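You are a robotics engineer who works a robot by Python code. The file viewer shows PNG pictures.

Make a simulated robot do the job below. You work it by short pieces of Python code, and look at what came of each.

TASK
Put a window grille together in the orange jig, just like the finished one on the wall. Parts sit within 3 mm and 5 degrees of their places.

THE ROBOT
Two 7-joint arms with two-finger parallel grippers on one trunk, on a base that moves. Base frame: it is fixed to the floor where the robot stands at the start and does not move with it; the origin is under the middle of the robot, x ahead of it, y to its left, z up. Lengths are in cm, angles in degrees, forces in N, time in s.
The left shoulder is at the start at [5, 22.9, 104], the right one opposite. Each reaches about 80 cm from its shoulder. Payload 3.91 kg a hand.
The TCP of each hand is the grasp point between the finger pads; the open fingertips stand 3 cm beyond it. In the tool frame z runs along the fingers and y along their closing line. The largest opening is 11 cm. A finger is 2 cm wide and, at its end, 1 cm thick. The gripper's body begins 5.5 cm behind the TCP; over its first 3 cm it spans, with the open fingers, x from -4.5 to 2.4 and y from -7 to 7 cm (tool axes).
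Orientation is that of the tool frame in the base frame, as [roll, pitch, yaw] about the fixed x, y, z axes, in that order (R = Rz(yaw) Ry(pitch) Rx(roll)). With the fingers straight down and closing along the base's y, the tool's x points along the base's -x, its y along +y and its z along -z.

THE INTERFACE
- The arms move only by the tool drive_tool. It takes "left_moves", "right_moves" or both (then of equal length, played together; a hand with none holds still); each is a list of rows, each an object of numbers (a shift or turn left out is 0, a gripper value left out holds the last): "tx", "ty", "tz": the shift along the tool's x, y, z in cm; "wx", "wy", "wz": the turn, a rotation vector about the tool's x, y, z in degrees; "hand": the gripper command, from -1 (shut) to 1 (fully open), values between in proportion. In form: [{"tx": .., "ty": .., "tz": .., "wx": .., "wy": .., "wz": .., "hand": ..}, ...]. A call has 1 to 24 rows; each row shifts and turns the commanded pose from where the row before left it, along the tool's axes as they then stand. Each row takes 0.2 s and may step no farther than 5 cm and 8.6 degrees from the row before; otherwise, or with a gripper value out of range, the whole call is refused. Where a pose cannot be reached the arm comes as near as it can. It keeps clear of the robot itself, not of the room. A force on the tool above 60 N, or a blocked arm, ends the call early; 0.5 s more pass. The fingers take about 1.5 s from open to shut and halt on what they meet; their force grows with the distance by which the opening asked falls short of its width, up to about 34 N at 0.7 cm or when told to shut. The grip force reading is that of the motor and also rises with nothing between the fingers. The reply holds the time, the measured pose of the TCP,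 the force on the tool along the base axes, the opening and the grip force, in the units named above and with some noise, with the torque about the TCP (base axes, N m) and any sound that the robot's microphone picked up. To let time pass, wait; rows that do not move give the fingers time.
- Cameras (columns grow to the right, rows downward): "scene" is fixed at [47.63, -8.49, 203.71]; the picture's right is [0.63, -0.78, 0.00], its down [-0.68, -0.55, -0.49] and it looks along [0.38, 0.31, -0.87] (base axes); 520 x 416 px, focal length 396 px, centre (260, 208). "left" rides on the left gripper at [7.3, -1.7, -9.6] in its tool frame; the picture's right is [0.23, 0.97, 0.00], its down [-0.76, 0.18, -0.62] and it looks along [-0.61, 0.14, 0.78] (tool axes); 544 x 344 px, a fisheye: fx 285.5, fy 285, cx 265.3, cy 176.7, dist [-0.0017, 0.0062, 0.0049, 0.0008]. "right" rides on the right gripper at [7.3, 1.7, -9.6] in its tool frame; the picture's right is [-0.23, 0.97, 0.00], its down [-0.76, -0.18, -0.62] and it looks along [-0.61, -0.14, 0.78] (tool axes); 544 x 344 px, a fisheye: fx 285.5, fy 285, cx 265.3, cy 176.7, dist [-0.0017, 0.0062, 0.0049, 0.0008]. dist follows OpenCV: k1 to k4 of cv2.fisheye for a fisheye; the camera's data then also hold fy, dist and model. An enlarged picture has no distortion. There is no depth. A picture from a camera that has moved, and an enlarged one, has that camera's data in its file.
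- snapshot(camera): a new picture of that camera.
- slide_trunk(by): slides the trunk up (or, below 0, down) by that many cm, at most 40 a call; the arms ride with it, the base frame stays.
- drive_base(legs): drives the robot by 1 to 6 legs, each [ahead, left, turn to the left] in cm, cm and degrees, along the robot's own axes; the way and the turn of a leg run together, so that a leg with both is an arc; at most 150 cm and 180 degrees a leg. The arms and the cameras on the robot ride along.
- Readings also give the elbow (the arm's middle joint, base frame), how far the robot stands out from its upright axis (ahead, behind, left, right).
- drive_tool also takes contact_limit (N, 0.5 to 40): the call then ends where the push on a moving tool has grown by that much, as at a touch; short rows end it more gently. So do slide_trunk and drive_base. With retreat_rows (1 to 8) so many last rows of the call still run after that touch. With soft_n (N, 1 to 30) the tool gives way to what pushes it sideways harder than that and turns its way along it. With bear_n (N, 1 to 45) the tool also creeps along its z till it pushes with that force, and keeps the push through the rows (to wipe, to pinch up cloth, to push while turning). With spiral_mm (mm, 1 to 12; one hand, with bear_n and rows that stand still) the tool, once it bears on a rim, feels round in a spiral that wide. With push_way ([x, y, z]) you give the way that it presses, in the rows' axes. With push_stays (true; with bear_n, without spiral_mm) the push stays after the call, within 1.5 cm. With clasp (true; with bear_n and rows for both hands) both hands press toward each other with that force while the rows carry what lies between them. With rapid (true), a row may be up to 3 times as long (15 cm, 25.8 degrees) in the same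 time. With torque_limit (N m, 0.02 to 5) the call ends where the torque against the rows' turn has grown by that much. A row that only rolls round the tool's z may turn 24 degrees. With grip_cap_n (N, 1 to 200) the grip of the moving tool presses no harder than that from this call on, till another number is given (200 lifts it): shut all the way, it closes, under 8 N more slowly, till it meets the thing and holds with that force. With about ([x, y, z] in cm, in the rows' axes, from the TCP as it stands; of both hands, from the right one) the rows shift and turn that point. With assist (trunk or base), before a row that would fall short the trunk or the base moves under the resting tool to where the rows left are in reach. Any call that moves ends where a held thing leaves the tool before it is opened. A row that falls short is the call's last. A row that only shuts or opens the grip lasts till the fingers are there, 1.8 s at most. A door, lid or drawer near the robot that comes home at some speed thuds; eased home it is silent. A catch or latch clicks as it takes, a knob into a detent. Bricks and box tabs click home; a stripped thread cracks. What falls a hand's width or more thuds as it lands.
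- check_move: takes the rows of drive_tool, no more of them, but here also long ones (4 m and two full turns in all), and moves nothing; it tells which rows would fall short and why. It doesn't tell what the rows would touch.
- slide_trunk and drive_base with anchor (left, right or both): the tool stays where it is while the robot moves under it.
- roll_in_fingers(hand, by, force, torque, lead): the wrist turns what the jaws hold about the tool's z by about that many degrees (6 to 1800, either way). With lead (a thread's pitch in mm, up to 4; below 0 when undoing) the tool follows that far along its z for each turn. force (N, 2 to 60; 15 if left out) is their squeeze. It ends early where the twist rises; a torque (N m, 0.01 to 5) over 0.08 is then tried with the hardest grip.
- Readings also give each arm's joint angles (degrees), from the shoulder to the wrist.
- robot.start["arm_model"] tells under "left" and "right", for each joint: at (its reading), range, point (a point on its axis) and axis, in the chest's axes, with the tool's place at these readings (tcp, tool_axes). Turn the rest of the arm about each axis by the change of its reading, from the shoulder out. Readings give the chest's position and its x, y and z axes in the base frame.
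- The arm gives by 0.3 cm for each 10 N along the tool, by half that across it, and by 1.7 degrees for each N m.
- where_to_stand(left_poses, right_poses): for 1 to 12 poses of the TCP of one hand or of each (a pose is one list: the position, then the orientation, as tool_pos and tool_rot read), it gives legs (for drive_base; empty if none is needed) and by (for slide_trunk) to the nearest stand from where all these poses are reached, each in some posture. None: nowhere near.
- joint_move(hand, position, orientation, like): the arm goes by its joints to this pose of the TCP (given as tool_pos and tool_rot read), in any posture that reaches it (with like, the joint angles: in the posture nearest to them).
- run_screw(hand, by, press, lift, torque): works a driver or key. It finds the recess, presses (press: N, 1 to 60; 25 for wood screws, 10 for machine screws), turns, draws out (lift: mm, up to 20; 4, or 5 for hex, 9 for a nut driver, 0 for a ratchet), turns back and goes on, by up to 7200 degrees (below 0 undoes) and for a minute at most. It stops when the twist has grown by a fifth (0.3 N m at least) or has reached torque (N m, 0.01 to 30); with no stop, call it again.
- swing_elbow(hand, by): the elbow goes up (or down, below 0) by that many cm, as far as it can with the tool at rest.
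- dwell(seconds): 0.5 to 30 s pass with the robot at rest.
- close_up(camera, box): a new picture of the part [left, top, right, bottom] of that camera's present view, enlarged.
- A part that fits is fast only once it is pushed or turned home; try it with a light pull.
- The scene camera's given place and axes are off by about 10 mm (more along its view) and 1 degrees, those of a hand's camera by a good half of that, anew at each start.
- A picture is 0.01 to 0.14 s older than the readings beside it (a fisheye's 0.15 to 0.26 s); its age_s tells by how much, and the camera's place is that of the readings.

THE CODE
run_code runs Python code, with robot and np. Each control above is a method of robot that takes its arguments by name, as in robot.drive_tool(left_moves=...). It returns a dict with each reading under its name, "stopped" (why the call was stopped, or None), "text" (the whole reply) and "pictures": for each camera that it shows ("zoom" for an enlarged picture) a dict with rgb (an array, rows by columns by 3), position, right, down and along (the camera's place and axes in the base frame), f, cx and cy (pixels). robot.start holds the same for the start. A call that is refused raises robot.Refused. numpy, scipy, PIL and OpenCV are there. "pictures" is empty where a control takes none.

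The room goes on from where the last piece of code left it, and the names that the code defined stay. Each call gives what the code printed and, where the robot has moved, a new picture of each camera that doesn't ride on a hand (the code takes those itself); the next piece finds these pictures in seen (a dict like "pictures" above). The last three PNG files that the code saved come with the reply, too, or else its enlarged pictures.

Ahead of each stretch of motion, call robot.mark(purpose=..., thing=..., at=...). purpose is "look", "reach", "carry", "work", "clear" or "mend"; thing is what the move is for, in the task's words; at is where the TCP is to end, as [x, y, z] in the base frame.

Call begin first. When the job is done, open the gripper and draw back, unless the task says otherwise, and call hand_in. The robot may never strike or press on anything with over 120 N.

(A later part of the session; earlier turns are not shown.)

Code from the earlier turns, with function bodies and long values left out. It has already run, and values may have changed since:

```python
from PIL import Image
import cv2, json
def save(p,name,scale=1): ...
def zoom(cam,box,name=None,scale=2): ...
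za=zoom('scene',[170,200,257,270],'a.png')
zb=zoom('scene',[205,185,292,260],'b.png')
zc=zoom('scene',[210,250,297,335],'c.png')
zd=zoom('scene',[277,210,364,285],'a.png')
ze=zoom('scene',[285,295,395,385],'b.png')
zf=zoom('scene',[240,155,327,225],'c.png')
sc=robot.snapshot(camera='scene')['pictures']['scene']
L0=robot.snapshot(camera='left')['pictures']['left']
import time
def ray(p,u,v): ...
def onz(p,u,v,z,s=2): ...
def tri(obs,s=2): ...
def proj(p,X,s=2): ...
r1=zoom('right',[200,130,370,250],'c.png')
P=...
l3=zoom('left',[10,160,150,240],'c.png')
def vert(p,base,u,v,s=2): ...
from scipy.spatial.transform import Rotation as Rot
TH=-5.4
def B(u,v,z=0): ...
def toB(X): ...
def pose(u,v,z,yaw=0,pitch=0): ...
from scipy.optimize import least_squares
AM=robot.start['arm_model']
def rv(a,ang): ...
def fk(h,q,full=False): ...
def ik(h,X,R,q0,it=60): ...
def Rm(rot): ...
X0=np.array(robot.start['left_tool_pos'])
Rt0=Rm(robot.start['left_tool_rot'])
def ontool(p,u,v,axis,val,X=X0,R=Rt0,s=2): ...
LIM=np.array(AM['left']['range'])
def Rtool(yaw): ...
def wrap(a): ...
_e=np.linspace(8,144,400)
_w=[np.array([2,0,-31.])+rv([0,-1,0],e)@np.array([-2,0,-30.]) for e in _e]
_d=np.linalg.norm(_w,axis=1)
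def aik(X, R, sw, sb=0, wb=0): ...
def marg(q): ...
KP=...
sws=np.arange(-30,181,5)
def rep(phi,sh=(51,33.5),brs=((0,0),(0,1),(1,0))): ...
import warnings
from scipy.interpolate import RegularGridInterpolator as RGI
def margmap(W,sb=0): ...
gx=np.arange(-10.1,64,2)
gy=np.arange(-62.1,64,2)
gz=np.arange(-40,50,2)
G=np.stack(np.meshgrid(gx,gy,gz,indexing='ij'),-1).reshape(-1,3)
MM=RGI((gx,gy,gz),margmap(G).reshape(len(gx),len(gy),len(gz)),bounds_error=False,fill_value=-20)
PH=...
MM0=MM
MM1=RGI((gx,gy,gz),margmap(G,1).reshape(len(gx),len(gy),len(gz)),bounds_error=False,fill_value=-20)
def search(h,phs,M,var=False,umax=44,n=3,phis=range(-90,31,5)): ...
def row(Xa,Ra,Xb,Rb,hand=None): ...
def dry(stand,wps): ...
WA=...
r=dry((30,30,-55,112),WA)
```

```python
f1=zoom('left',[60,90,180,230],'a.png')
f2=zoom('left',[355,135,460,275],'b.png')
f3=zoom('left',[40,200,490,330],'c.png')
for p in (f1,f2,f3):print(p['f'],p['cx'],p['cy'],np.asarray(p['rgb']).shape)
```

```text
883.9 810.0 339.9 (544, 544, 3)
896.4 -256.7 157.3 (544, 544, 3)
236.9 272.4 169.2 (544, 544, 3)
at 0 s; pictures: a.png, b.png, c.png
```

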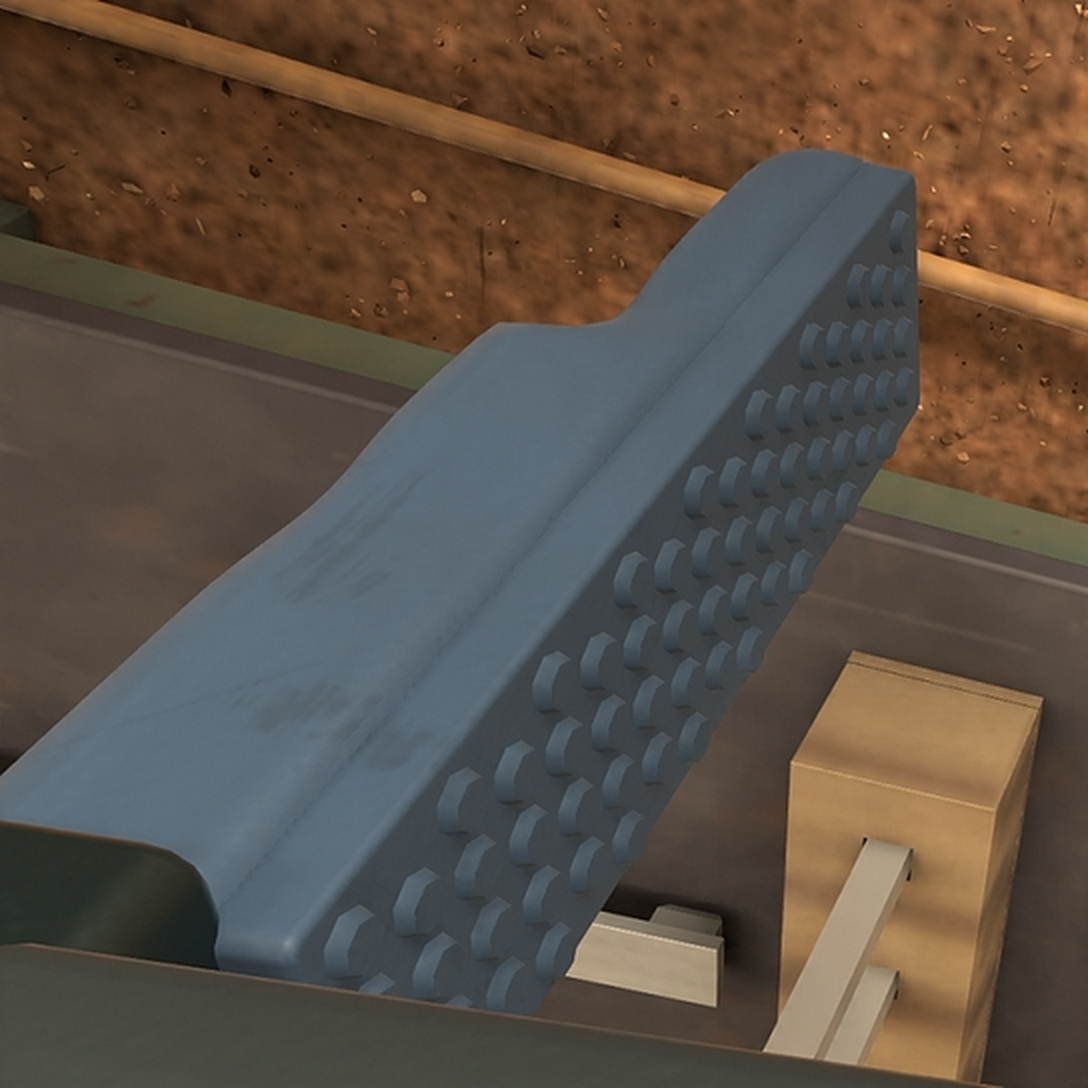

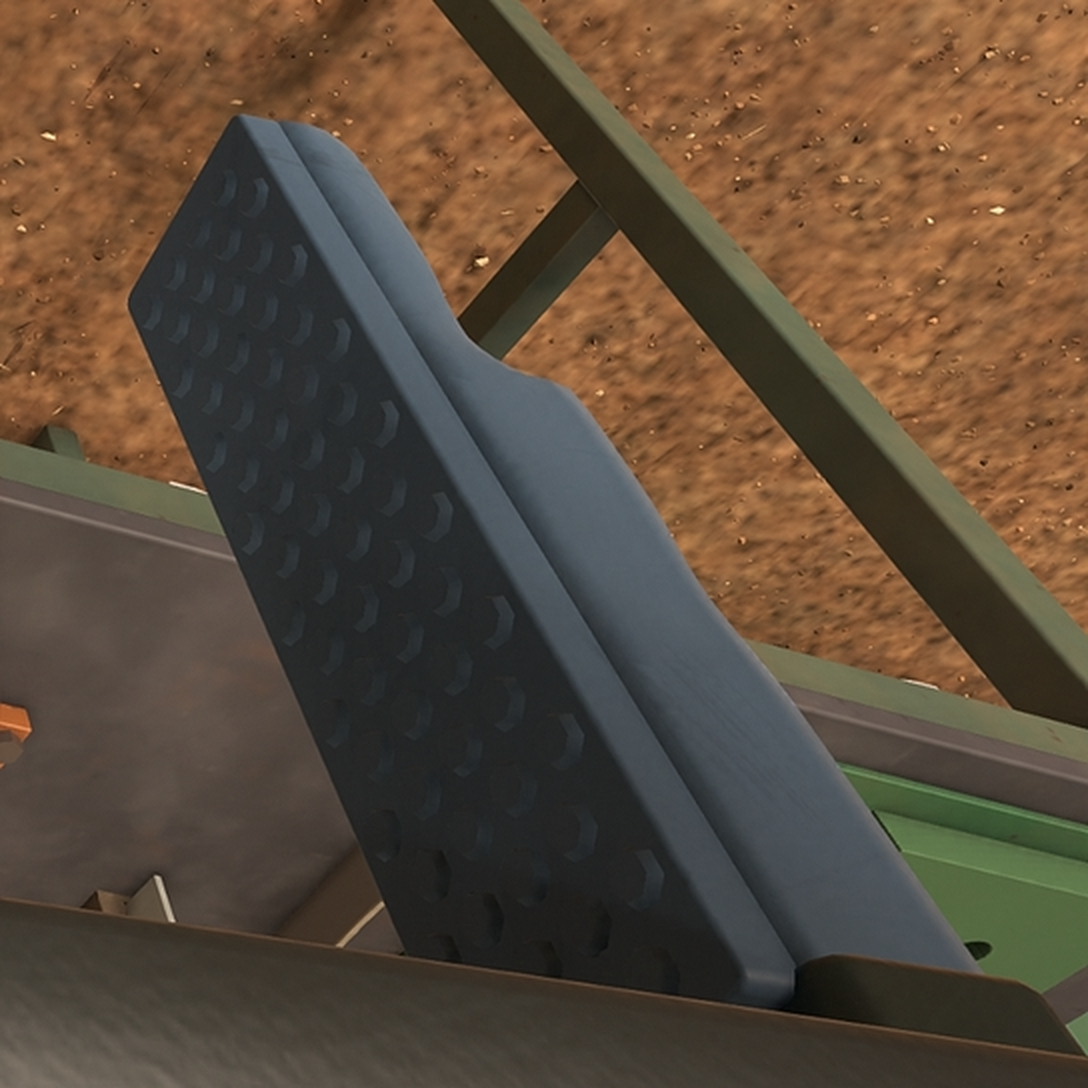

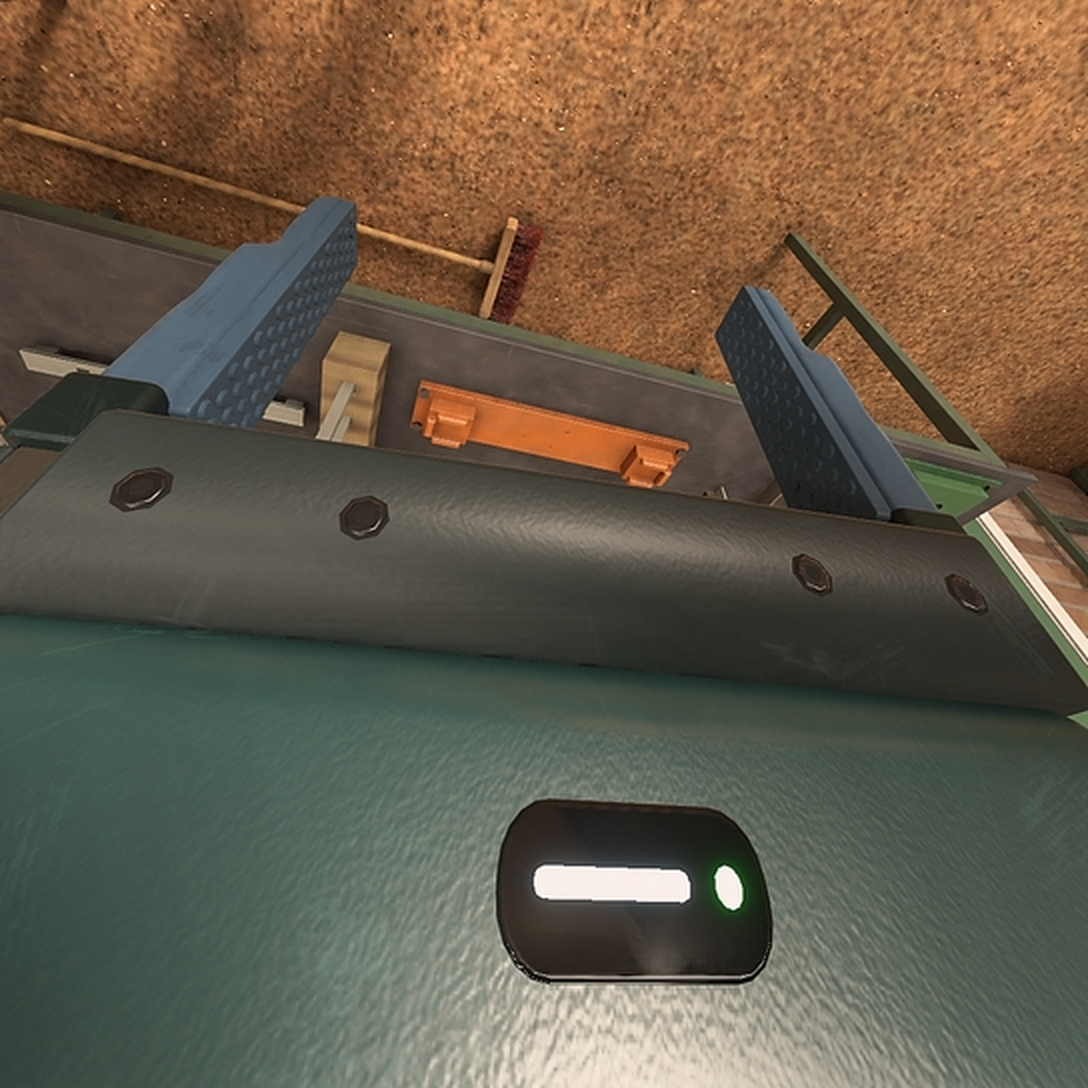

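```python
az,ti=np.radians(13.12),np.radians(38.57)
MR=np.array([[np.sin(az),np.cos(az),0],[-np.cos(ti)*np.cos(az),np.cos(ti)*np.sin(az),-np.sin(ti)],[-np.sin(ti)*np.cos(az),np.sin(ti)*np.sin(az),np.cos(ti)]]).T
MP=np.array([7.3,-1.7,-9.6])
def pix(p,c,s=2):
    c=np.asarray(c,float)
    if p.get('model')=='fisheye':
        r=np.hypot(c[...,0],c[...,1]);th=np.arctan2(r,c[...,2]);k=p['dist']
        td=th*(1+k[0]*th**2+k[1]*th**4+k[2]*th**6+k[3]*th**8)
        return np.stack([p['f']*td*c[...,0]/r+p['cx'],p['fy']*td*c[...,1]/r+p['cy']],-1)*s
    return np.stack([p['f']*c[...,0]/c[...,2]+p['cx'],p['f']*c[...,1]/c[...,2]+p['cy']],-1)*s
def mount(m): return MP+m[:3],Rot.from_rotvec(np.radians(m[3:6])).as_matrix()@MR
def ptool(p,Xt,m):
    c,R=mount(m);return pix(p,(np.asarray(Xt,float)-c)@R)
def dline(a,b,q):
    d=(b-a)/np.linalg.norm(b-a);return (q[0]-a[0])*d[1]-(q[1]-a[1])*d[0]
def gres(m,g):
    w,L,sx,sz,y1,y2,ez,fz=g;Y=5.53;r=[]
    for p,X,q in [(f1,(w,-Y,3),(916,172)),(f1,(-w,-Y,3),(919,409)),(f1,(w,-Y,L),(293,946)),(f2,(w,Y,3),(237,113)),(f2,(-w,Y,3),(126,303)),(f2,(w,Y,L),(745,975))]:
        r+=list((ptool(p,X,m)-q)/(3 if X[2]>0 else 5))
    r.append(dline(ptool(f1,(-w,-Y,3),m),ptool(f1,(-w,-Y,-3),m),(538,1012))/3);r.append(dline(ptool(f2,(-w,Y,3),m),ptool(f2,(-w,Y,-3),m),(405,952))/3)
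    for y,q in [(-y1,(142,489)),(-y2,(364,517)),(y2,(812,574)),(y1,(967,594))]: r+=list((ptool(f3,(sx,y,sz),m)-q)/1.)
    for p,q in [(f1,(60,947)),(f1,(1000,1083)),(f2,(0,899)),(f2,(1087,1059))]: r.append(dline(ptool(p,(2.3,-4,ez),m),ptool(p,(2.3,4,ez),m),q)/2)
    r.append((w-1)/0.1);r.append(fz)
    return r
s=least_squares(lambda x:np.r_[gres(x[:6],x[6:]),x[:3]/0.6,x[3:6]/0.6],np.r_[np.zeros(6),1,-4.5,2.4,-6.8,4.5,2.5,-5.8,0])
cov=np.linalg.inv(s.jac.T@s.jac);print(s.x,np.sqrt(np.diag(cov)),s.fun,sep='\n')
ML=s.x[:6].copy();GG=s.x[6:].copy()
```

```text
[-0.33  0.02  0.7   0.6  -0.22  0.17  0.97 -4.34  2.3  -6.32  4.55  2.5  -5.48  0.  ]
[0.03 0.03 0.04 0.09 0.18 0.12 0.01 0.03 0.05 0.04 0.04 0.03 0.04 1.  ]
[-0.12  0.01  0.49 -0.27  0.07 -0.25 -0.09 -0.07 -0.09  0.5  -0.    0.3   0.19  0.02 -0.14 -0.86  0.3  -0.15  0.28  0.67 -0.48  0.57 -0.08  1.68
 -1.22 -0.54 -0.26  0.   -0.55  0.03  1.17  1.   -0.36  0.28]
at 0 s; pictures: none, as the robot has not moved
```

```python
for st in [(44,8,0,122),(43,8,-5,124),(42,8,-10,126),(40,10,-15,126),(36,10,-30,116),(32,14,-45,112),(30,18,-55,110),(34,4,-38,112)]:
    r=dry(st,[(80,55,110,-90)]+WA)
```

```text
(44, 8, 0, 122) left hand would fall short: row 3, 4, 8, 9, 10, 11, 12, 13, 16, 17, 18, 19, 20, 21 (row 3: joint 1, 2 at its end (1 is at the shoulder); short by 3.7 cm and 0.0 degrees; another posture of the arm reaches the last pose; with assist the robot looks for a place from which the rows are in reach)
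(43, 8, -5, 124) left hand would fall short: row 3, 4, 8, 9, 10, 11, 12, 16, 17, 18, 19, 20 (row 3: joint 1, 2 at its end (1 is at the shoulder); short by 3.9 cm and 0.0 degrees; another posture of the arm reaches the last pose; with assist the robot looks for a place from which the rows are in reach)
(42, 8, -10, 126) left hand would fall short: row 3, 4, 8, 9, 10, 11, 12, 17, 18, 19, 20 (row 3: joint 1 at its end (1 is at the shoulder); short by 4.8 cm and 0.0 degrees; another posture of the arm reaches the last pose; with assist the robot looks for a place from which the rows are in reach)
(40, 10, -15, 126) left hand would fall short: row 3, 4, 8, 9, 10, 11, 12, 17, 18, 19, 20 (row 3: joint 1 at its end (1 is at the shoulder); short by 4.2 cm and 0.0 degrees; another posture of the arm reaches the last pose; with assist the robot looks for a place from which the rows are in reach)
(36, 10, -30, 116) every row is in reach
(32, 14, -45, 112) every row is in reach
(30, 18, -55, 110) left hand would fall short: row 5, 7, 8, 13, 14, 15, 16 (row 5: joint 2 at its end (1 is at the shoulder); short by 2.1 cm and 0.0 degrees; another posture of the arm reaches the last pose; with assist the robot looks for a place from which the rows are in reach)
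(34, 4, -38, 112) every row is in reach
at 0 s; pictures: scene
```

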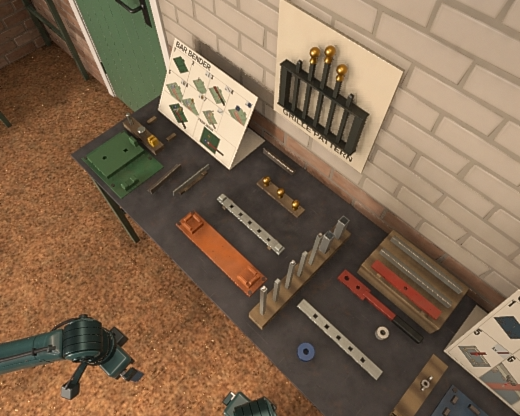

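```python
import re
def dry(stand,wps,pr=False):
    u,v,phi,h=stand;Rb=rv([0,0,1],TH+phi);base=B(u,v,h-104)
    X,R=X0,Rt0;rows=[]
    for w in wps:
        Xn=Rb.T@(B(*w[:3])-base);Rn=Rb.T@Rtool(w[3] if len(w)>3 else -90);rows.append(row(X,R,Xn,Rn));X,R=Xn,Rn
    r=robot.check_move(left_moves=rows);t=r['text']
    return 'ok' if 'every row' in t else t[28:].split(';')[0].replace(' (1 is at the shoulder)','')
WT=[(76.2,29.1,104),(78,27,114),(81,6,114),(82.1,-3.8,100),(82.1,-3.8,83),(82.1,-3.8,114),(76.2,40,114),(76.2,42.6,100)]
WB=[(76,40,108),(70.7,17.1,114),(70.7,17.1,108),(70.7,17.1,118),(72,22,129),(76.2,42.6,130),(76.2,42.6,108),(76,42,114),(93,17.1,112),(93,17.1,105),(93,17.1,114),(76.2,33.6,125),(76.2,33.6,102),(76,33,110),(76.3,17.1,108),(76.3,17.1,102),(76.3,17.1,110),(82,30,124),(76.2,51.6,124),(76.2,51.6,102)]
WF=[(76,50,114),(106.2,49.8,95),(106.2,49.8,85),(106.2,49.8,92),(85,47,114),(76.2,47.1,114),(76.2,47.1,110),(76.2,47.1,116),(106.2,35.6,95),(106.2,35.6,85),(85,40,118),(76.2,42.6,118),(76.2,38.1,110)]
t0=time.time()
for st in [(36,10,-30,116),(34,4,-38,112),(32,14,-45,112),(33,8,-38,114),(33,8,-38,108),(26,0,-35,120),(22,4,-35,118),(24,4,-38,116)]:
    print(st,[dry(st,w) for w in (WA,WT,WB,WF)])
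print(time.time()-t0)
```

```text
(36, 10, -30, 116) ['ok', 'row 4, 5, 6, 7 (row 4: joint 1, 2 at its end', 'row 2, 5, 6, 7, 8, 9, 12, 13, 14, 15, 18, 19, 20 (row 2: joint 6 at its end', 'ok']
(34, 4, -38, 112) ['ok', 'ok', 'row 6, 7 (row 6: joint 2, 6 at its end', 'row 2, 3, 4 (row 2: the arm is stretched']
(32, 14, -45, 112) ['ok', 'row 1, 5 (row 1: joint 6 at its end', 'row 6, 7, 19 (row 6: joint 2, 6 at its end', 'ok']
(33, 8, -38, 114) ['ok', 'row 5 (row 5: joint 1, 2 at its end', 'row 6 (row 6: joint 2, 6 at its end', 'row 2, 3, 4 (row 2: the arm is stretched']
(33, 8, -38, 108) ['row 12, 13, 14, 15 (row 12: joint 6 at its end', 'ok', 'row 5, 6, 7, 19 (row 5: joint 2, 6 at its end', 'row 2, 3, 4 (row 2: the arm is stretched']
(26, 0, -35, 120) ['row 7, 8, 9, 10, 11 (row 7: the arm is stretched', 'row 2, 3, 5, 6 (row 2: joint 1, 6 at its end', 'ok', 'row 2, 3, 4, 5, 9, 10, 11 (row 2: the arm is stretched']
(22, 4, -35, 118) ['row 7, 8, 9, 10, 11, 12, 15, 16, 17, 18, 19 (row 7: joint 1, 5 at its end', 'row 2, 5, 6 (row 2: joint 1, 6 at its end', 'ok', 'row 2, 3, 4, 5, 9, 10, 11 (row 2: the arm is stretched']
(24, 4, -38, 116) ['row 7, 8, 9, 10, 11, 15 (row 7: joint 1 at its end', 'row 5 (row 5: joint 1, 2 at its end', 'ok', 'row 2, 3, 4, 5, 9, 10, 11 (row 2: the arm is stretched']
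28.700918912887573
at 0 s; pictures: scene
```

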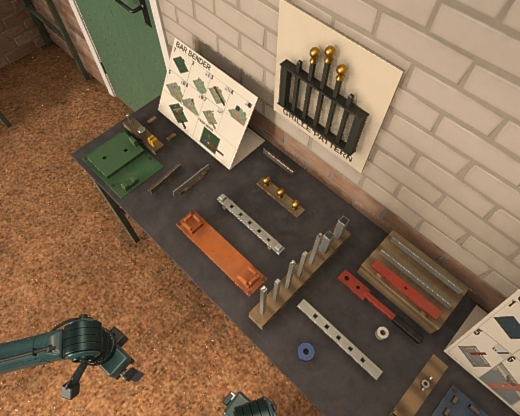

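```python
robot.mark(purpose='reach',thing='bottom rail of the grille',at=[94,33.9,83])
r=robot.slide_trunk(by=8);print(r['stopped'],r['left_tool_pos'],r['left_tool_rot'])
th=TH-38;d=B(34,4);al=rv([0,0,1],-th/2)@d*(np.radians(th/2)/np.sin(np.radians(th/2)))
r=robot.drive_base(legs=[[float(al[0]),float(al[1]),th]]);print(r['text']);S=r
def tool_of(p):
    Rc=np.c_[p['right'],p['down'],p['along']];U,_,Vt=np.linalg.svd(Rc);R=U@Vt@MR.T
    return np.array(p['position'])-R@MP,R
def rerr(R,yaw): return np.degrees(Rot.from_matrix(rv([0,0,1],-TH)@R@Rtool(yaw).T@rv([0,0,1],TH)).as_rotvec())
def snap(name='a.png'):
    p=robot.snapshot(camera='left')['pictures']['left']
    if name: save(p,name,2)
    return p
L1=snap();X,R=tool_of(L1);print(X,Rot.from_matrix(R).as_euler('xyz',degrees=True),toB(X))
```

```text
None [38.25, 24.07, 120.21] [180.0, 0.0, -180.0]
t: 4.2
left_tool_pos: [78.4, -8.11, 120.17]
left_tool_rot: [-179.9, 0.0, 136.7]
left_contact_force: [-0.3, 0.5, 0.2]
left_moment: [0.02, -0.01, 0.01]
left_opening: 11.01
left_gripper_force: 0.0
left_joint angles: [-18.7, 140.2, 44.8, 98.2, 138.8, -95.3, 39.0]
left_elbow: [73.23, 21.35, 134.89]
right_tool_pos: [63.35, -36.95, 122.33]
right_tool_rot: [180.0, 0.1, 136.7]
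right_contact_force: [0.5, 0.8, -0.2]
right_moment: [0.0, 0.0, 0.03]
right_opening: 11.0
right_gripper_force: 0.0
right_joint angles: [121.3, 14.8, -83.3, 64.7, -66.9, 115.1, -123.1]
right_elbow: [36.93, -41.43, 128.1]
trunk travel left (down, up): [-34.0, 16.3]
robot x, y, heading: [33.9, 0.3, -43.2]
stands out: [51.9, 29.5, 49.1, 35.6]
chest position: [34.2, 0.89, 112.01]
chest axes: [[0.7277, -0.6859, -0.0003], [0.6859, 0.7277, 0.0], [0.0002, -0.0002, 1.0]]
[ 78.43  -7.88 120.11] [179.95  -0.08 136.74] [ 78.82  -0.46 120.11]
at 4 s; pictures: scene, a.png
```

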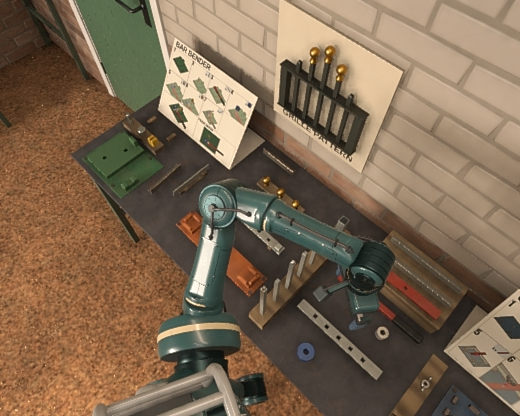

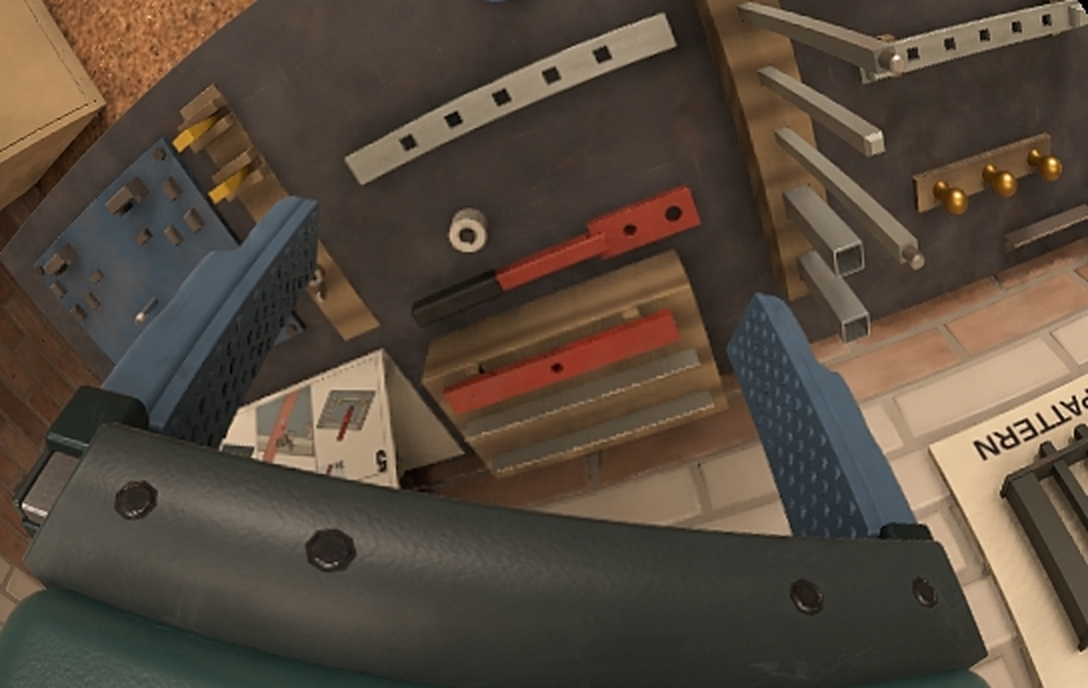

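```python
print(tool_of(L0)[0],Rot.from_matrix(tool_of(L0)[1]).as_euler('xyz',degrees=True))
a1=zoom('left',[165,0,345,100],'a.png')
a2=zoom('left',[380,55,470,175],'b.png')
a3=zoom('left',[425,0,544,115],'c.png')
```

```text
[ 38.27  24.06 112.11] [-179.99    0.03 -179.98]
at 4 s; pictures: a.png, b.png, c.png
```

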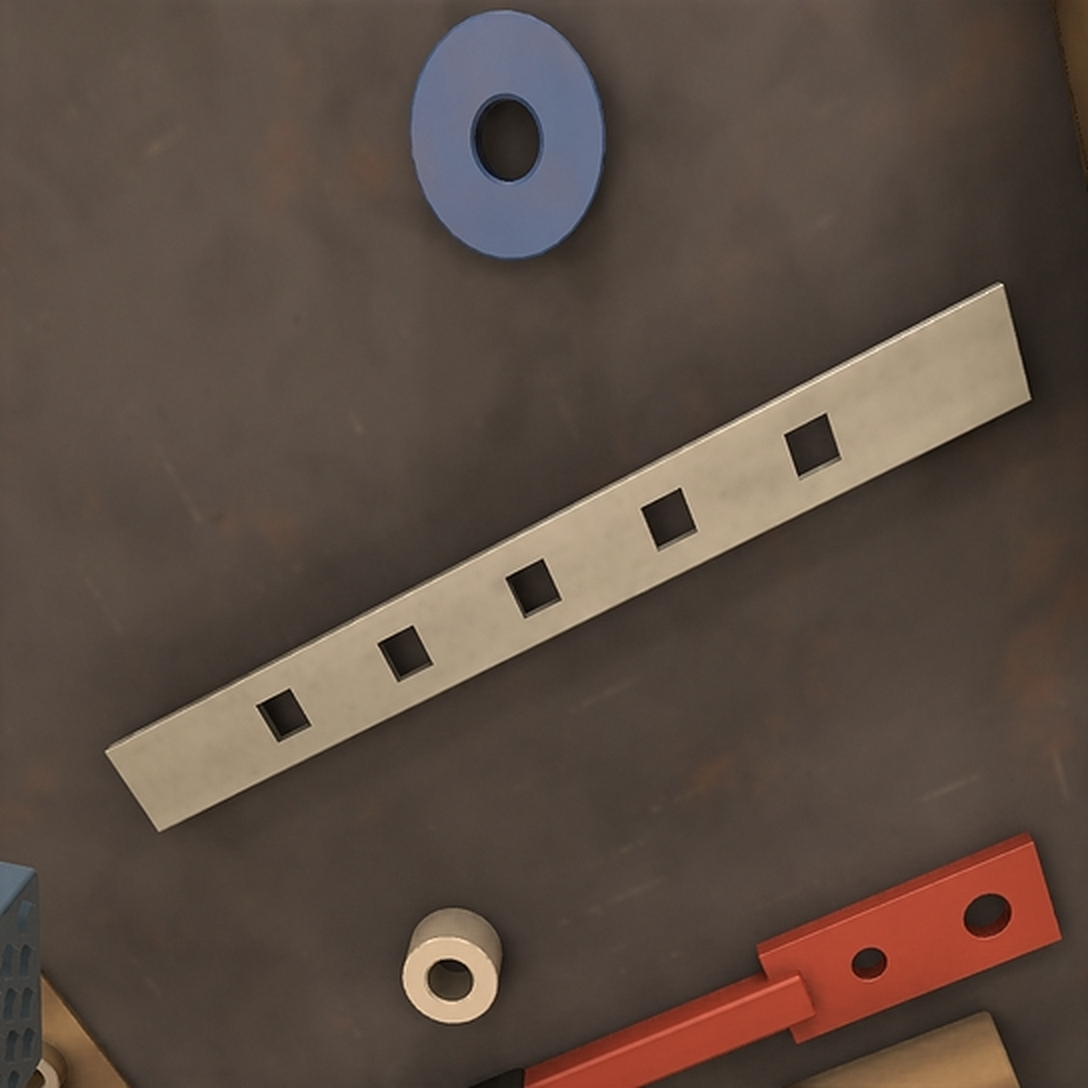

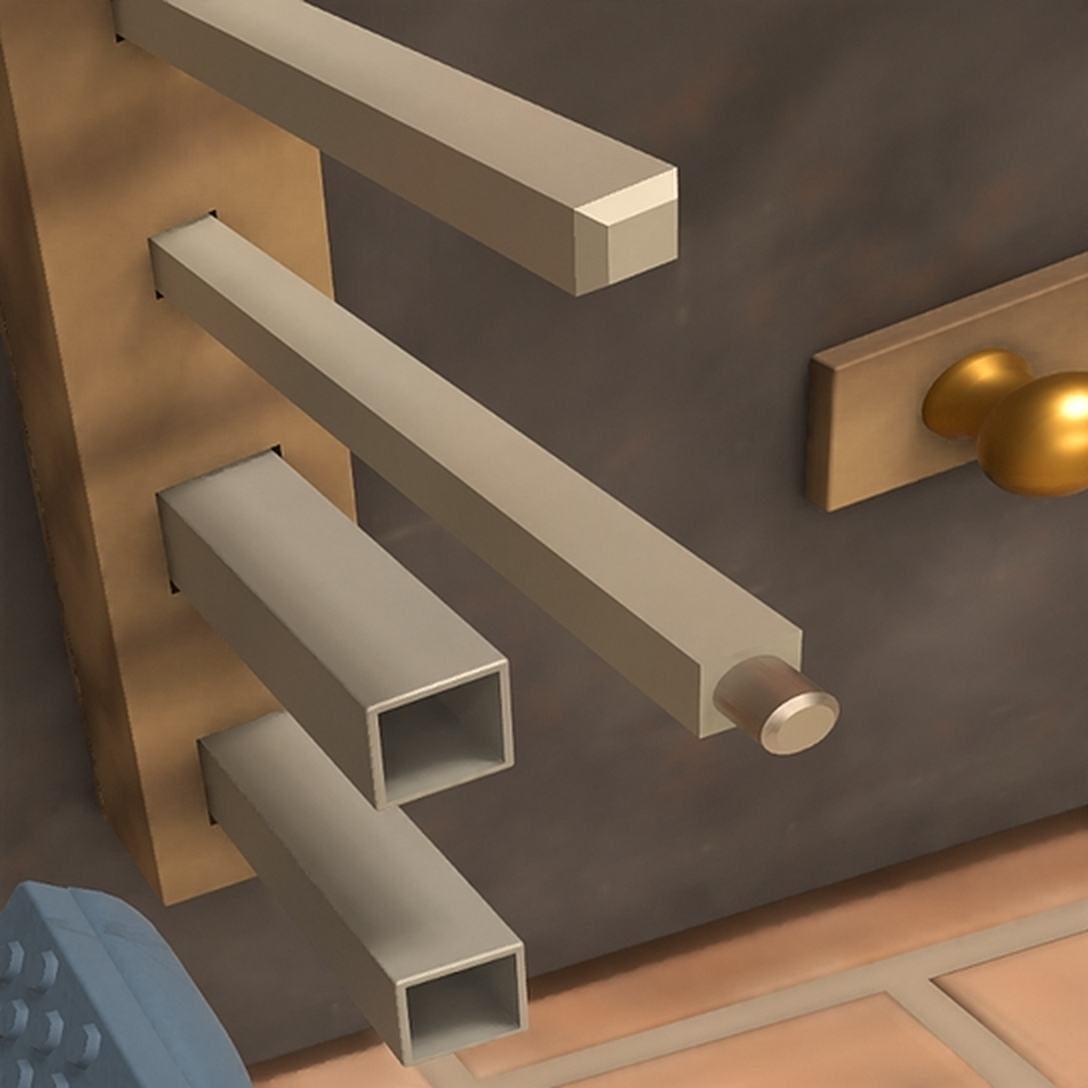

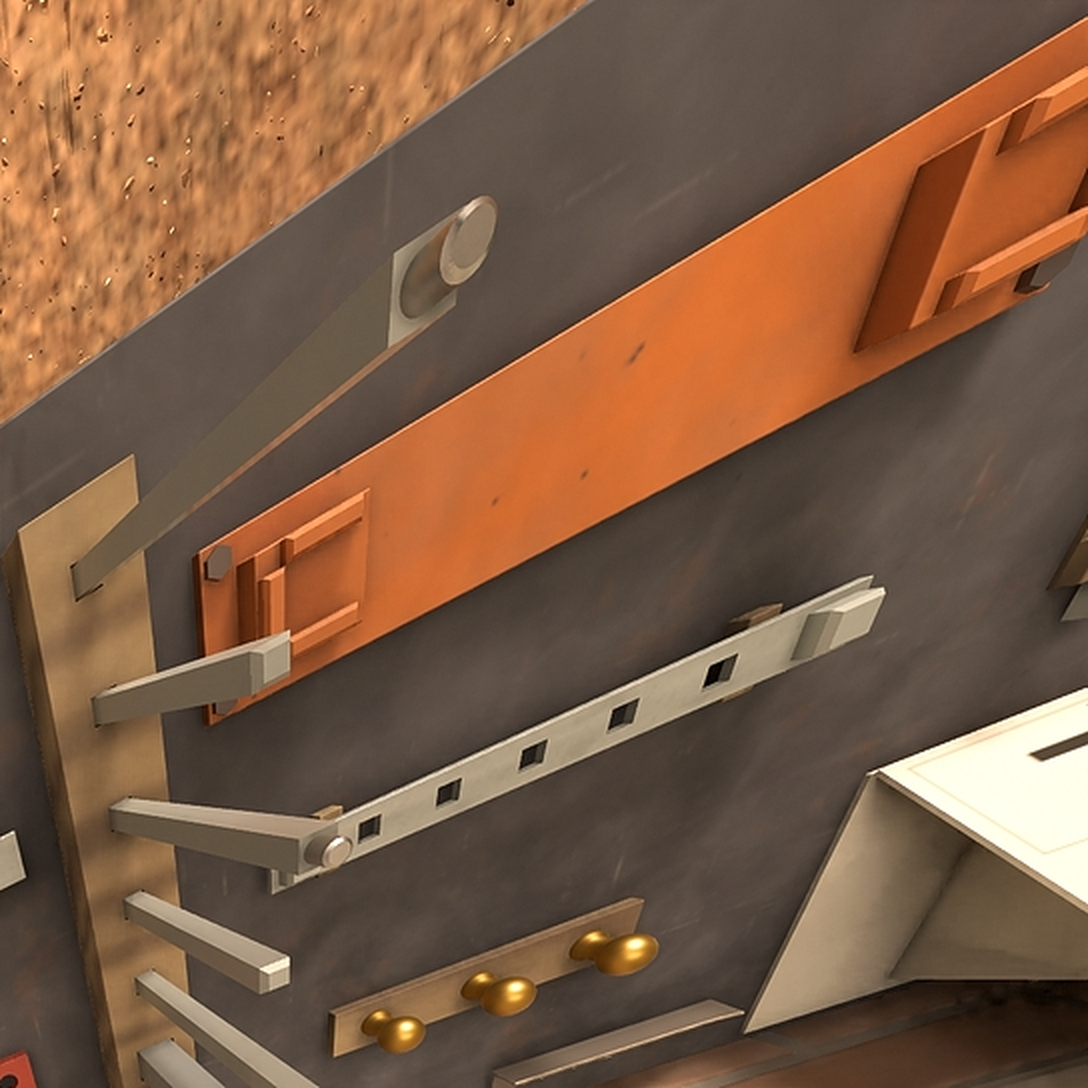

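```python
OBS={k:[o for o in v if o[0] is not r1] for k,v in P.items()}
def add(p,**kw):
    for k,q in kw.items(): OBS.setdefault(k,[]).append((p,q[0],q[1]))
add(a1,trNL=(1003,285),trFL=(1031,399),trNR=(106,751),trFR=(160,831),blue=(507,138),white=(450,980),trH1=(813,445),trH3=(533.5,588),trH5=(284,715.5))
add(ze,trH1=(293,195),trH3=(507,393),trH5=(732,602))
add(l3,trNR=(200,425),trFR=(229,477),trNL=(983,590),trFL=(979,632))
add(a2,npNR=(370,708),npNL=(509,659),npFL=(514,765),npFR=(378,811),fpNR=(399,981),fpNL=(523,943),fpFL=(527,1029),fpFR=(405,1066),b5NR=(699,664),b5NL=(802,630),b5FR=(700,738),b5=(804,726),b4=(643,244))
add(zd,npNL=(553,284),npFL=(613,225),npFR=(681,282),npNR=(625,338),fpNL=(719,117),fpFL=(775,62),fpFR=(843,117),fpNR=(787,170),b5=(519,271),b5NL=(479,291),b5NR=(515,319),b5FR=(546,291),b4=(353,476))
add(a3,boltNR=(219,563),rackNL=(134,455),rackNR=(20,531),spot=(635,352),spot2=(584,474),spot3=(495,501),brH1=(720,669),brH3=(532,755),brH5=(370,827),b1=(471,236),b3=(335,851),b2=(276,661),f1=(625,954),f2=(508,995),f3=(399,1034))
add(za,spot2=(631,553),spot3=(706,668));add(zb,brH1=(333,238),brH3=(534,417),brH5=(744,604));add(zc,b1=(622,367),b2=(759,298),b3=(907,117));add(zf,f1=(319,297),f2=(489,437),f3=(665,582))
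SP=np.array(sc['position']);SR=np.c_[sc['right'],sc['down'],sc['along']];MS=np.zeros(6)
def is_scene(p): return np.allclose(p['position'],SP)
def key(p): return tuple(np.round(p['position'],2))
VD={};_TC={}
def tool_c(p):
    k=key(p)+tuple(p['along'])
    if k not in _TC:_TC[k]=tool_of(p)
    return _TC[k]
def cam(p,ml=None,ms=None,vd=None):
    ml=ML if ml is None else ml;ms=MS if ms is None else ms;vd=VD if vd is None else vd
    if is_scene(p): return SP+ms[:3],Rot.from_rotvec(np.radians(ms[3:])).as_matrix()@SR
    X,R=tool_c(p);d=vd.get(key(p))
    if d is not None: X=X+d[:3];R=Rot.from_rotvec(np.radians(d[3:])).as_matrix()@R
    c,Rc=mount(ml);return X+R@c,R@Rc
def ray(p,u,v):
    if p.get('model')=='fisheye':
        K=np.array([[p['f'],0,p['cx']],[0,p['fy'],p['cy']],[0,0,1.]])
        x,y=cv2.fisheye.undistortPoints(np.array([[[u,v]]],float),K,np.array(p['dist'],float)).ravel()
    else: x=(u-p['cx'])/p['f'];y=(v-p['cy'])/p['f']
    o,R=cam(p);d=R@[x,y,1];return o,d/np.linalg.norm(d)
def proj(p,X,s=2):
    o,R=cam(p);return pix(p,(np.asarray(X,float)-o)@R,s)
LM={}
def ba(sp=0.03,sr=0.03,show=True):
    global ML,MS,VD,GG
    names=[k for k,v in OBS.items() if len({key(o[0]) for o in v})>1]
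    ks=sorted({key(o[0]) for k in names for o in OBS[k] if not is_scene(o[0])})
    byp={}
    for i,k in enumerate(names):
        for p,u,v in OBS[k]: e=byp.setdefault(id(p),[p,[],[]]);e[1].append(i);e[2].append((u,v))
    x0=np.r_[ML,MS,GG,np.zeros(6*len(ks)),np.ravel([tri(OBS[k])[0] for k in names])];n0=20+6*len(ks)
    def f(x,rep=False):
        vd={k:x[20+6*i:26+6*i] for i,k in enumerate(ks)};Xs=x[n0:].reshape(-1,3);r=[]
        for p,idx,q in byp.values():
            o,R=cam(p,x[:6],x[6:12],vd);e=pix(p,(Xs[idx]-o)@R)-q;r.append(e.ravel()/1.5)
            if rep:
                for i,ee in zip(idx,e):
                    if np.abs(ee).max()>3.5:print('  out',names[i],key(p),ee)
        r=np.concatenate(r)
        if rep:print('rms px',1.5*r.std())
        return np.r_[r,np.array(gres(x[:6],x[12:20])),x[:6]/0.6,x[6:12]/1.5,(x[20:n0].reshape(-1,6)/[sp,sp,sp,sr,sr,sr]).ravel()]
    s=least_squares(f,x0,loss='soft_l1',f_scale=2,max_nfev=25);x=s.x;f(x,True)
    ML,MS,GG=x[:6].copy(),x[6:12].copy(),x[12:20].copy();VD={k:x[20+6*i:26+6*i] for i,k in enumerate(ks)}
    LM.update({k:X for k,X in zip(names,x[n0:].reshape(-1,3))});print('ML',ML,'MS',MS,'cost',s.cost)
    for k in VD:print(np.array(k),VD[k])
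    if show:print('; '.join(f'{k} {toB(LM[k])}' for k in names))
ba()
```

```text
out trH1 (np.float64(47.63), np.float64(-8.49), np.float64(203.71)) [ 2.61 -9.43]
  out trH3 (np.float64(47.63), np.float64(-8.49), np.float64(203.71)) [0.65 4.87]
  out trH3 (np.float64(71.95), np.float64(-4.13), np.float64(129.72)) [5.65 0.67]
rms px 1.168506640423364
ML [-0.31  0.01  0.78  0.54 -0.46  0.17] MS [-0.46  0.25 -0.72 -0.51 -0.05 -0.19] cost 74.2520319282982
[ 30.97  22.36 121.71] [-0.02  0.02 -0.12  0.01  0.06  0.02]
[ 71.95  -4.13 129.72] [ 0.28 -0.05  0.02 -0.02 -0.06 -0.04]
boltNR [72.81 23.94 80.65]; boltFR [79.03 23.93 80.66]; plateNR [72.   23.19 80.04]; rackNL [67.37 18.87 84.23]; rackNR [67.41 13.31 84.26]; rackNLb [67.35 18.88 79.22]; rackNRb [67.42 13.25 79.18]; boltNL [72.8  58.64 80.73]; plateNL [71.88 59.33 80.27]; spot [74.09 42.79 80.35]; trNL [80.03 10.32 81.07]; trFL [82.95 10.29 81.23]; trNR [ 79.95 -19.8   81.33]; trFR [ 82.96 -19.85  81.18]; blue [71.54 -0.49 81.88]; white [ 91.83 -13.38  81.6 ]; trH1 [80.53  4.11 85.66]; trH3 [81.89 -4.92 79.38]; trH5 [ 81.32 -13.74  81.64]; npNR [97.74 14.86 95.06]; npNL [97.53 17.19 95.32]; npFL [100.05  17.21  95.23]; npFR [100.05  14.77  95.22]; fpNR [104.85  14.93  94.94]; fpNL [104.74  17.26  95.09]; fpFL [107.17  17.24  95.1 ]; fpFR [107.13  14.81  95.13]; b5NR [ 91.9   15.5  104.44]; b5NL [ 91.73  16.59 104.7 ]; b5FR [ 92.91  15.38 104.72]; b5 [ 92.32  15.99 105.86]; b4 [ 86.92  16.06 102.07]; spot2 [77.59 41.67 80.24]; spot3 [76.69 37.63 80.23]; brH1 [89.95 50.32 81.2 ]; brH3 [90.02 41.33 81.03]; brH5 [89.97 32.23 81.16]; b1 [ 70.29  15.99 108.77]; b3 [ 81.32  16.01 105.6 ]; b2 [ 75.88  16.1  101.95]; f1 [105.67  48.4   83.18]; f2 [105.67  41.36  83.15]; f3 [105.84  34.42  82.8 ]
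at 4 s; pictures: none, as the robot has not moved
```

```python
def big(p,s=2):
    im=Image.fromarray(np.asarray(p['rgb']).astype(np.uint8));return np.array(im.resize((im.width*s,im.height*s),Image.LANCZOS))
def over(p,name):
    im=big(p)
    for k,v in OBS.items():
        for o in v:
            if o[0] is p: cv2.drawMarker(im,(int(o[1]),int(o[2])),(255,0,0),cv2.MARKER_CROSS,14,1)
        if k in LM:
            q=proj(p,LM[k])
            if np.abs(q).max()<3000: cv2.drawMarker(im,(int(round(q[0])),int(round(q[1]))),(0,255,0),cv2.MARKER_TILTED_CROSS,10,1)
    Image.fromarray(im).save(name)
over(a1,'a.png');over(ze,'b.png')
for k in ('trH1','trH3','trH5','trNL','trFL','trNR','trFR'):
    print(k,[toB(onz(*o,81.2)) for o in OBS[k]])
```

```text
trH1 [array([81.44,  4.3 , 81.2 ]), array([81.48,  4.26, 81.2 ])]
trH3 [array([81.46, -4.8 , 81.2 ]), array([81.49, -4.8 , 81.2 ])]
trH5 [array([ 81.47, -13.88,  81.2 ]), array([ 81.48, -13.86,  81.2 ])]
trNL [array([79.96, 10.26, 81.2 ]), array([80.02, 10.31, 81.2 ]), array([79.91, 10.37, 81.2 ])]
trFL [array([82.93, 10.29, 81.2 ]), array([82.97, 10.32, 81.2 ]), array([82.97, 10.22, 81.2 ])]
trNR [array([ 79.99, -19.79,  81.2 ]), array([ 79.97, -19.86,  81.2 ]), array([ 80.04, -19.98,  81.2 ])]
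trFR [array([ 82.91, -19.86,  81.2 ]), array([ 82.95, -19.86,  81.2 ]), array([ 83.01, -19.82,  81.2 ])]
at 4 s; pictures: a.png, b.png
```

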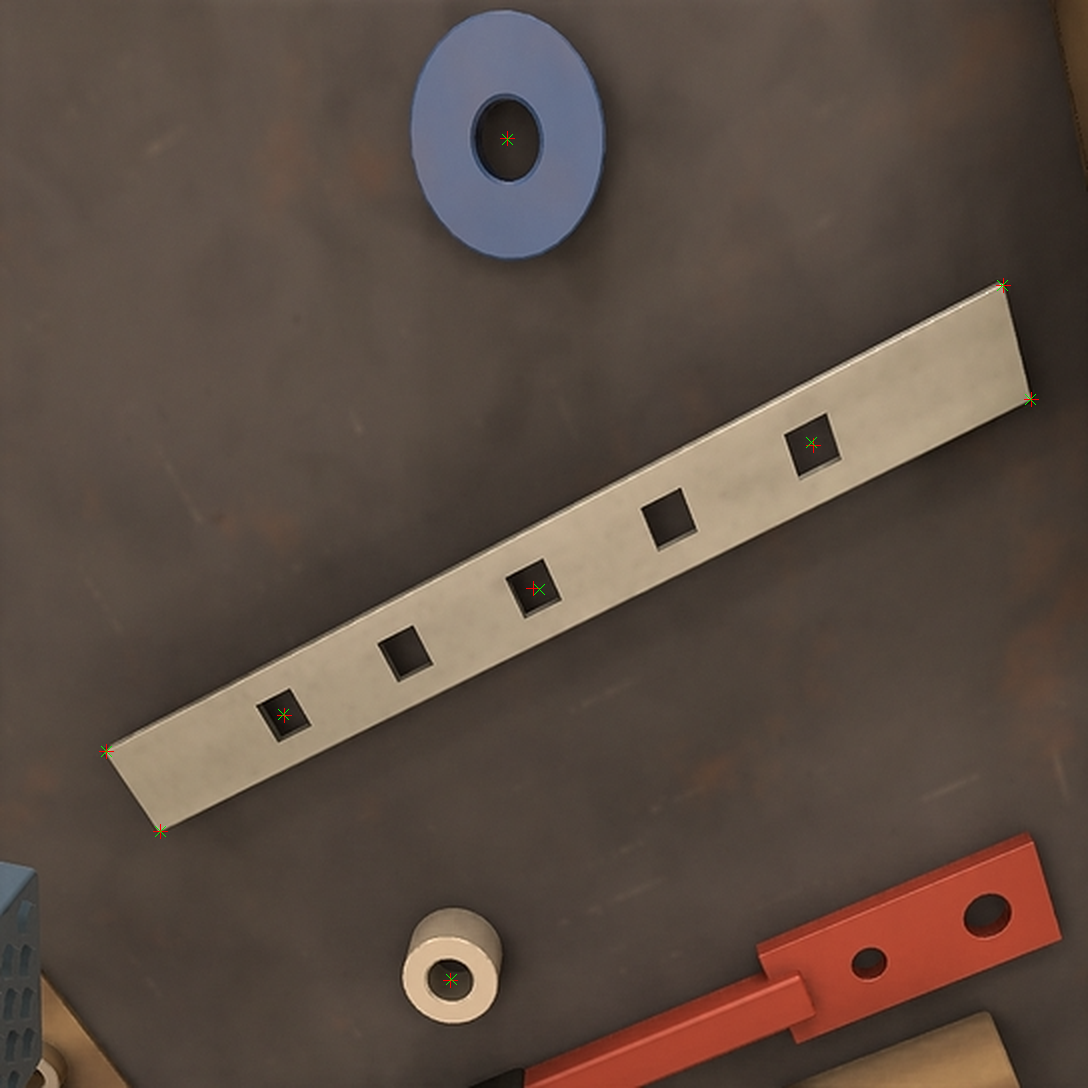

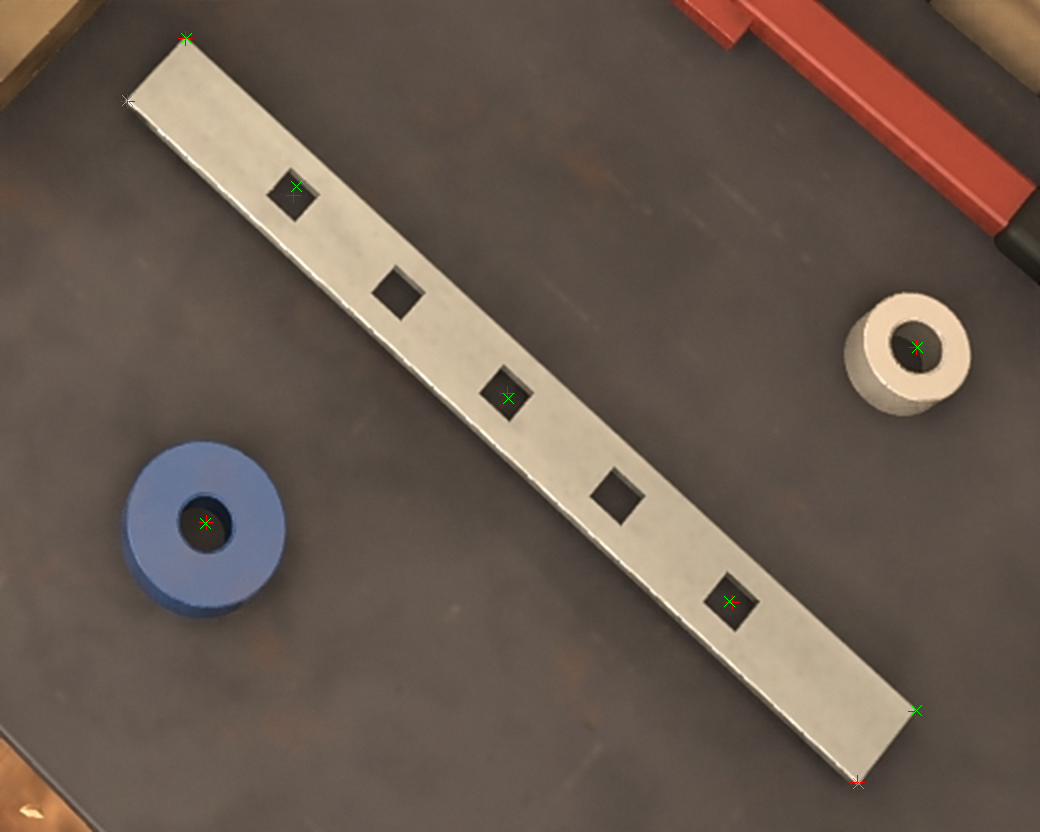

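```python
import inspect
_ls=least_squares
def least_squares(f,x0,**kw):
    kw.pop('loss',None);kw.pop('f_scale',None);kw.pop('max_nfev',None)
    return _ls(f,x0,x_scale='jac',max_nfev=40,**kw)
ba()
from scipy.spatial.transform import Slerp
from scipy.ndimage import gaussian_filter1d
def cur():
    return tool_of(robot.snapshot(camera='left')['pictures']['left'])
def hv(op): return float(np.clip(op/5.5-1,-1,1))
def plan(wps,R=None,op=None,vmax=4.5,rnd=2.5,rspan=(0,1),opat=0,start=None,nmin=1):
    Xs,Rs=start if start else cur();R=Rs if R is None else R
    pts=np.array([Xs]+[B(*w) for w in wps]);d=np.r_[0,np.cumsum(np.linalg.norm(np.diff(pts,axis=0),axis=1))]+np.arange(len(pts))*1e-9
    s=np.linspace(0,d[-1],400);c=np.stack([np.interp(s,d,pts[:,i]) for i in range(3)],1)
    if len(wps)>1 and rnd>0:
        ext=np.r_[2*c[0]-c[:0:-1],c,2*c[-1]-c[-2::-1]];c=gaussian_filter1d(ext,rnd/s[1],axis=0)[399:799]
    s=np.r_[0,np.cumsum(np.linalg.norm(np.diff(c,axis=0),axis=1)+1e-12)];Lg=s[-1];sl=Slerp([0,1],Rot.from_matrix([Rs,R]))
    for n in range(nmin,80):
        k=np.arange(n);w=np.minimum(1,np.minimum(k+1,n-k)/3.);fr=np.cumsum(w)/w.sum();rows=[];Xa,Ra=Xs,Rs;ok=True
        for a in fr:
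            Xb=np.array([np.interp(a*Lg,s,c[:,i]) for i in range(3)]);Rb=sl(np.clip((a-rspan[0])/(rspan[1]-rspan[0]),0,1)).as_matrix()
            rw=row(Xa,Ra,Xb,Rb,hv(op) if op is not None and a>=opat else None);rows.append(rw);Xa,Ra=Xb,Rb
            if np.linalg.norm([rw['tx'],rw['ty'],rw['tz']])>vmax or np.linalg.norm([rw['wx'],rw['wy'],rw['wz']])>8.3: ok=False;break
        if ok:return rows
def status(r,yaw=-90):
    global S;S=r;X,R=cur()
    print('stopped:',r['stopped'],'| t',r['t'],'cam-pose',toB(X),'rerr',rerr(R,yaw),'read',toB(r['left_tool_pos']),'F',toB(r['left_contact_force']),'M',toB(r['left_moment']),'open',r['left_opening'],'grip',r['left_gripper_force'],'q',r['left_joint angles'],'chest',r['chest position'][2])
    ex={k:v for k,v in r.items() if k not in robot.start}
    if ex:print('  ',ex)
def go(wps,R=None,op=None,yaw=-90,kw={},**pk):
    rows=plan(wps,R,op,**pk);assert len(rows)<=24,len(rows)
    c=robot.check_move(left_moves=rows)['text']
    if 'every row' not in c: raise RuntimeError(c)
    r=robot.drive_tool(left_moves=rows,**kw);status(r,yaw);return r
r=go([(85,28,118),(89,41.4,106)],Rtool(-90),op=6)
L2=snap()
```

```text
rms px 0.5640736941897366
ML [-0.32  0.03  0.71  0.62 -0.28  0.21] MS [-0.14  0.25 -1.25 -0.43  0.2  -0.2 ] cost 19.0826441432882
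[ 30.97  22.36 121.71] [-0.   -0.    0.    0.   -0.    0.01]
[ 71.95  -4.13 129.72] [ 0.    0.   -0.   -0.   -0.   -0.01]
boltNR [72.35 23.84 81.13]; boltFR [78.5  23.83 81.14]; plateNR [71.54 23.1  80.53]; rackNL [66.97 18.82 84.68]; rackNR [67.01 13.32 84.71]; rackNLb [66.92 18.83 79.74]; rackNRb [66.99 13.25 79.71]; boltNL [72.37 58.24 81.14]; plateNL [71.46 58.93 80.69]; spot [73.61 42.52 80.82]; trNL [79.49 10.32 81.55]; trFL [82.38 10.29 81.71]; trNR [ 79.38 -19.49  81.88]; trFR [ 82.36 -19.54  81.72]; blue [71.07 -0.38 82.59]; white [ 91.   -13.07  82.45]; trH1 [80.82  4.32 82.08]; trH3 [80.87 -4.63 81.91]; trH5 [ 80.89 -13.6   81.84]; npNR [97.19 14.84 95.2 ]; npNL [96.96 17.14 95.49]; npFL [99.45 17.16 95.4 ]; npFR [99.46 14.75 95.37]; fpNR [104.23  14.89  95.08]; fpNL [104.11  17.21  95.24]; fpFL [106.52  17.19  95.24]; fpFR [106.48  14.77  95.26]; b5NR [ 91.39  15.44 104.61]; b5NL [ 91.21  16.52 104.87]; b5FR [ 92.39  15.32 104.88]; b5 [ 91.8   15.92 106.02]; b4 [ 86.44  16.   102.27]; spot2 [77.08 41.38 80.77]; spot3 [76.19 37.38 80.78]; brH1 [89.32 49.93 81.69]; brH3 [89.4  41.03 81.51]; brH5 [89.32 32.01 81.68]; b1 [ 69.97  15.91 109.03]; b3 [ 80.89  15.94 105.82]; b2 [ 75.48  16.03 102.25]; f1 [104.92  48.04  83.55]; f2 [104.91  41.07  83.54]; f3 [105.04  34.16  83.25]
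stopped: None | t 7.4 cam-pose [ 89.1   41.27 105.95] rerr [-0.44 -0.05 -0.06] read [ 88.97  41.17 106.05] F [ 0.28 -0.88 -0.6 ] M [-0.    0.04  0.01] open 5.96 grip 0.0 q [52.8, 122.2, -52.1, 92.3, 109.4, -94.0, -74.9] chest 112.15
   {"left joints allow a turn about the tool's z of": [100.0, -270.0]}
at 7 s; pictures: scene, a.png
```

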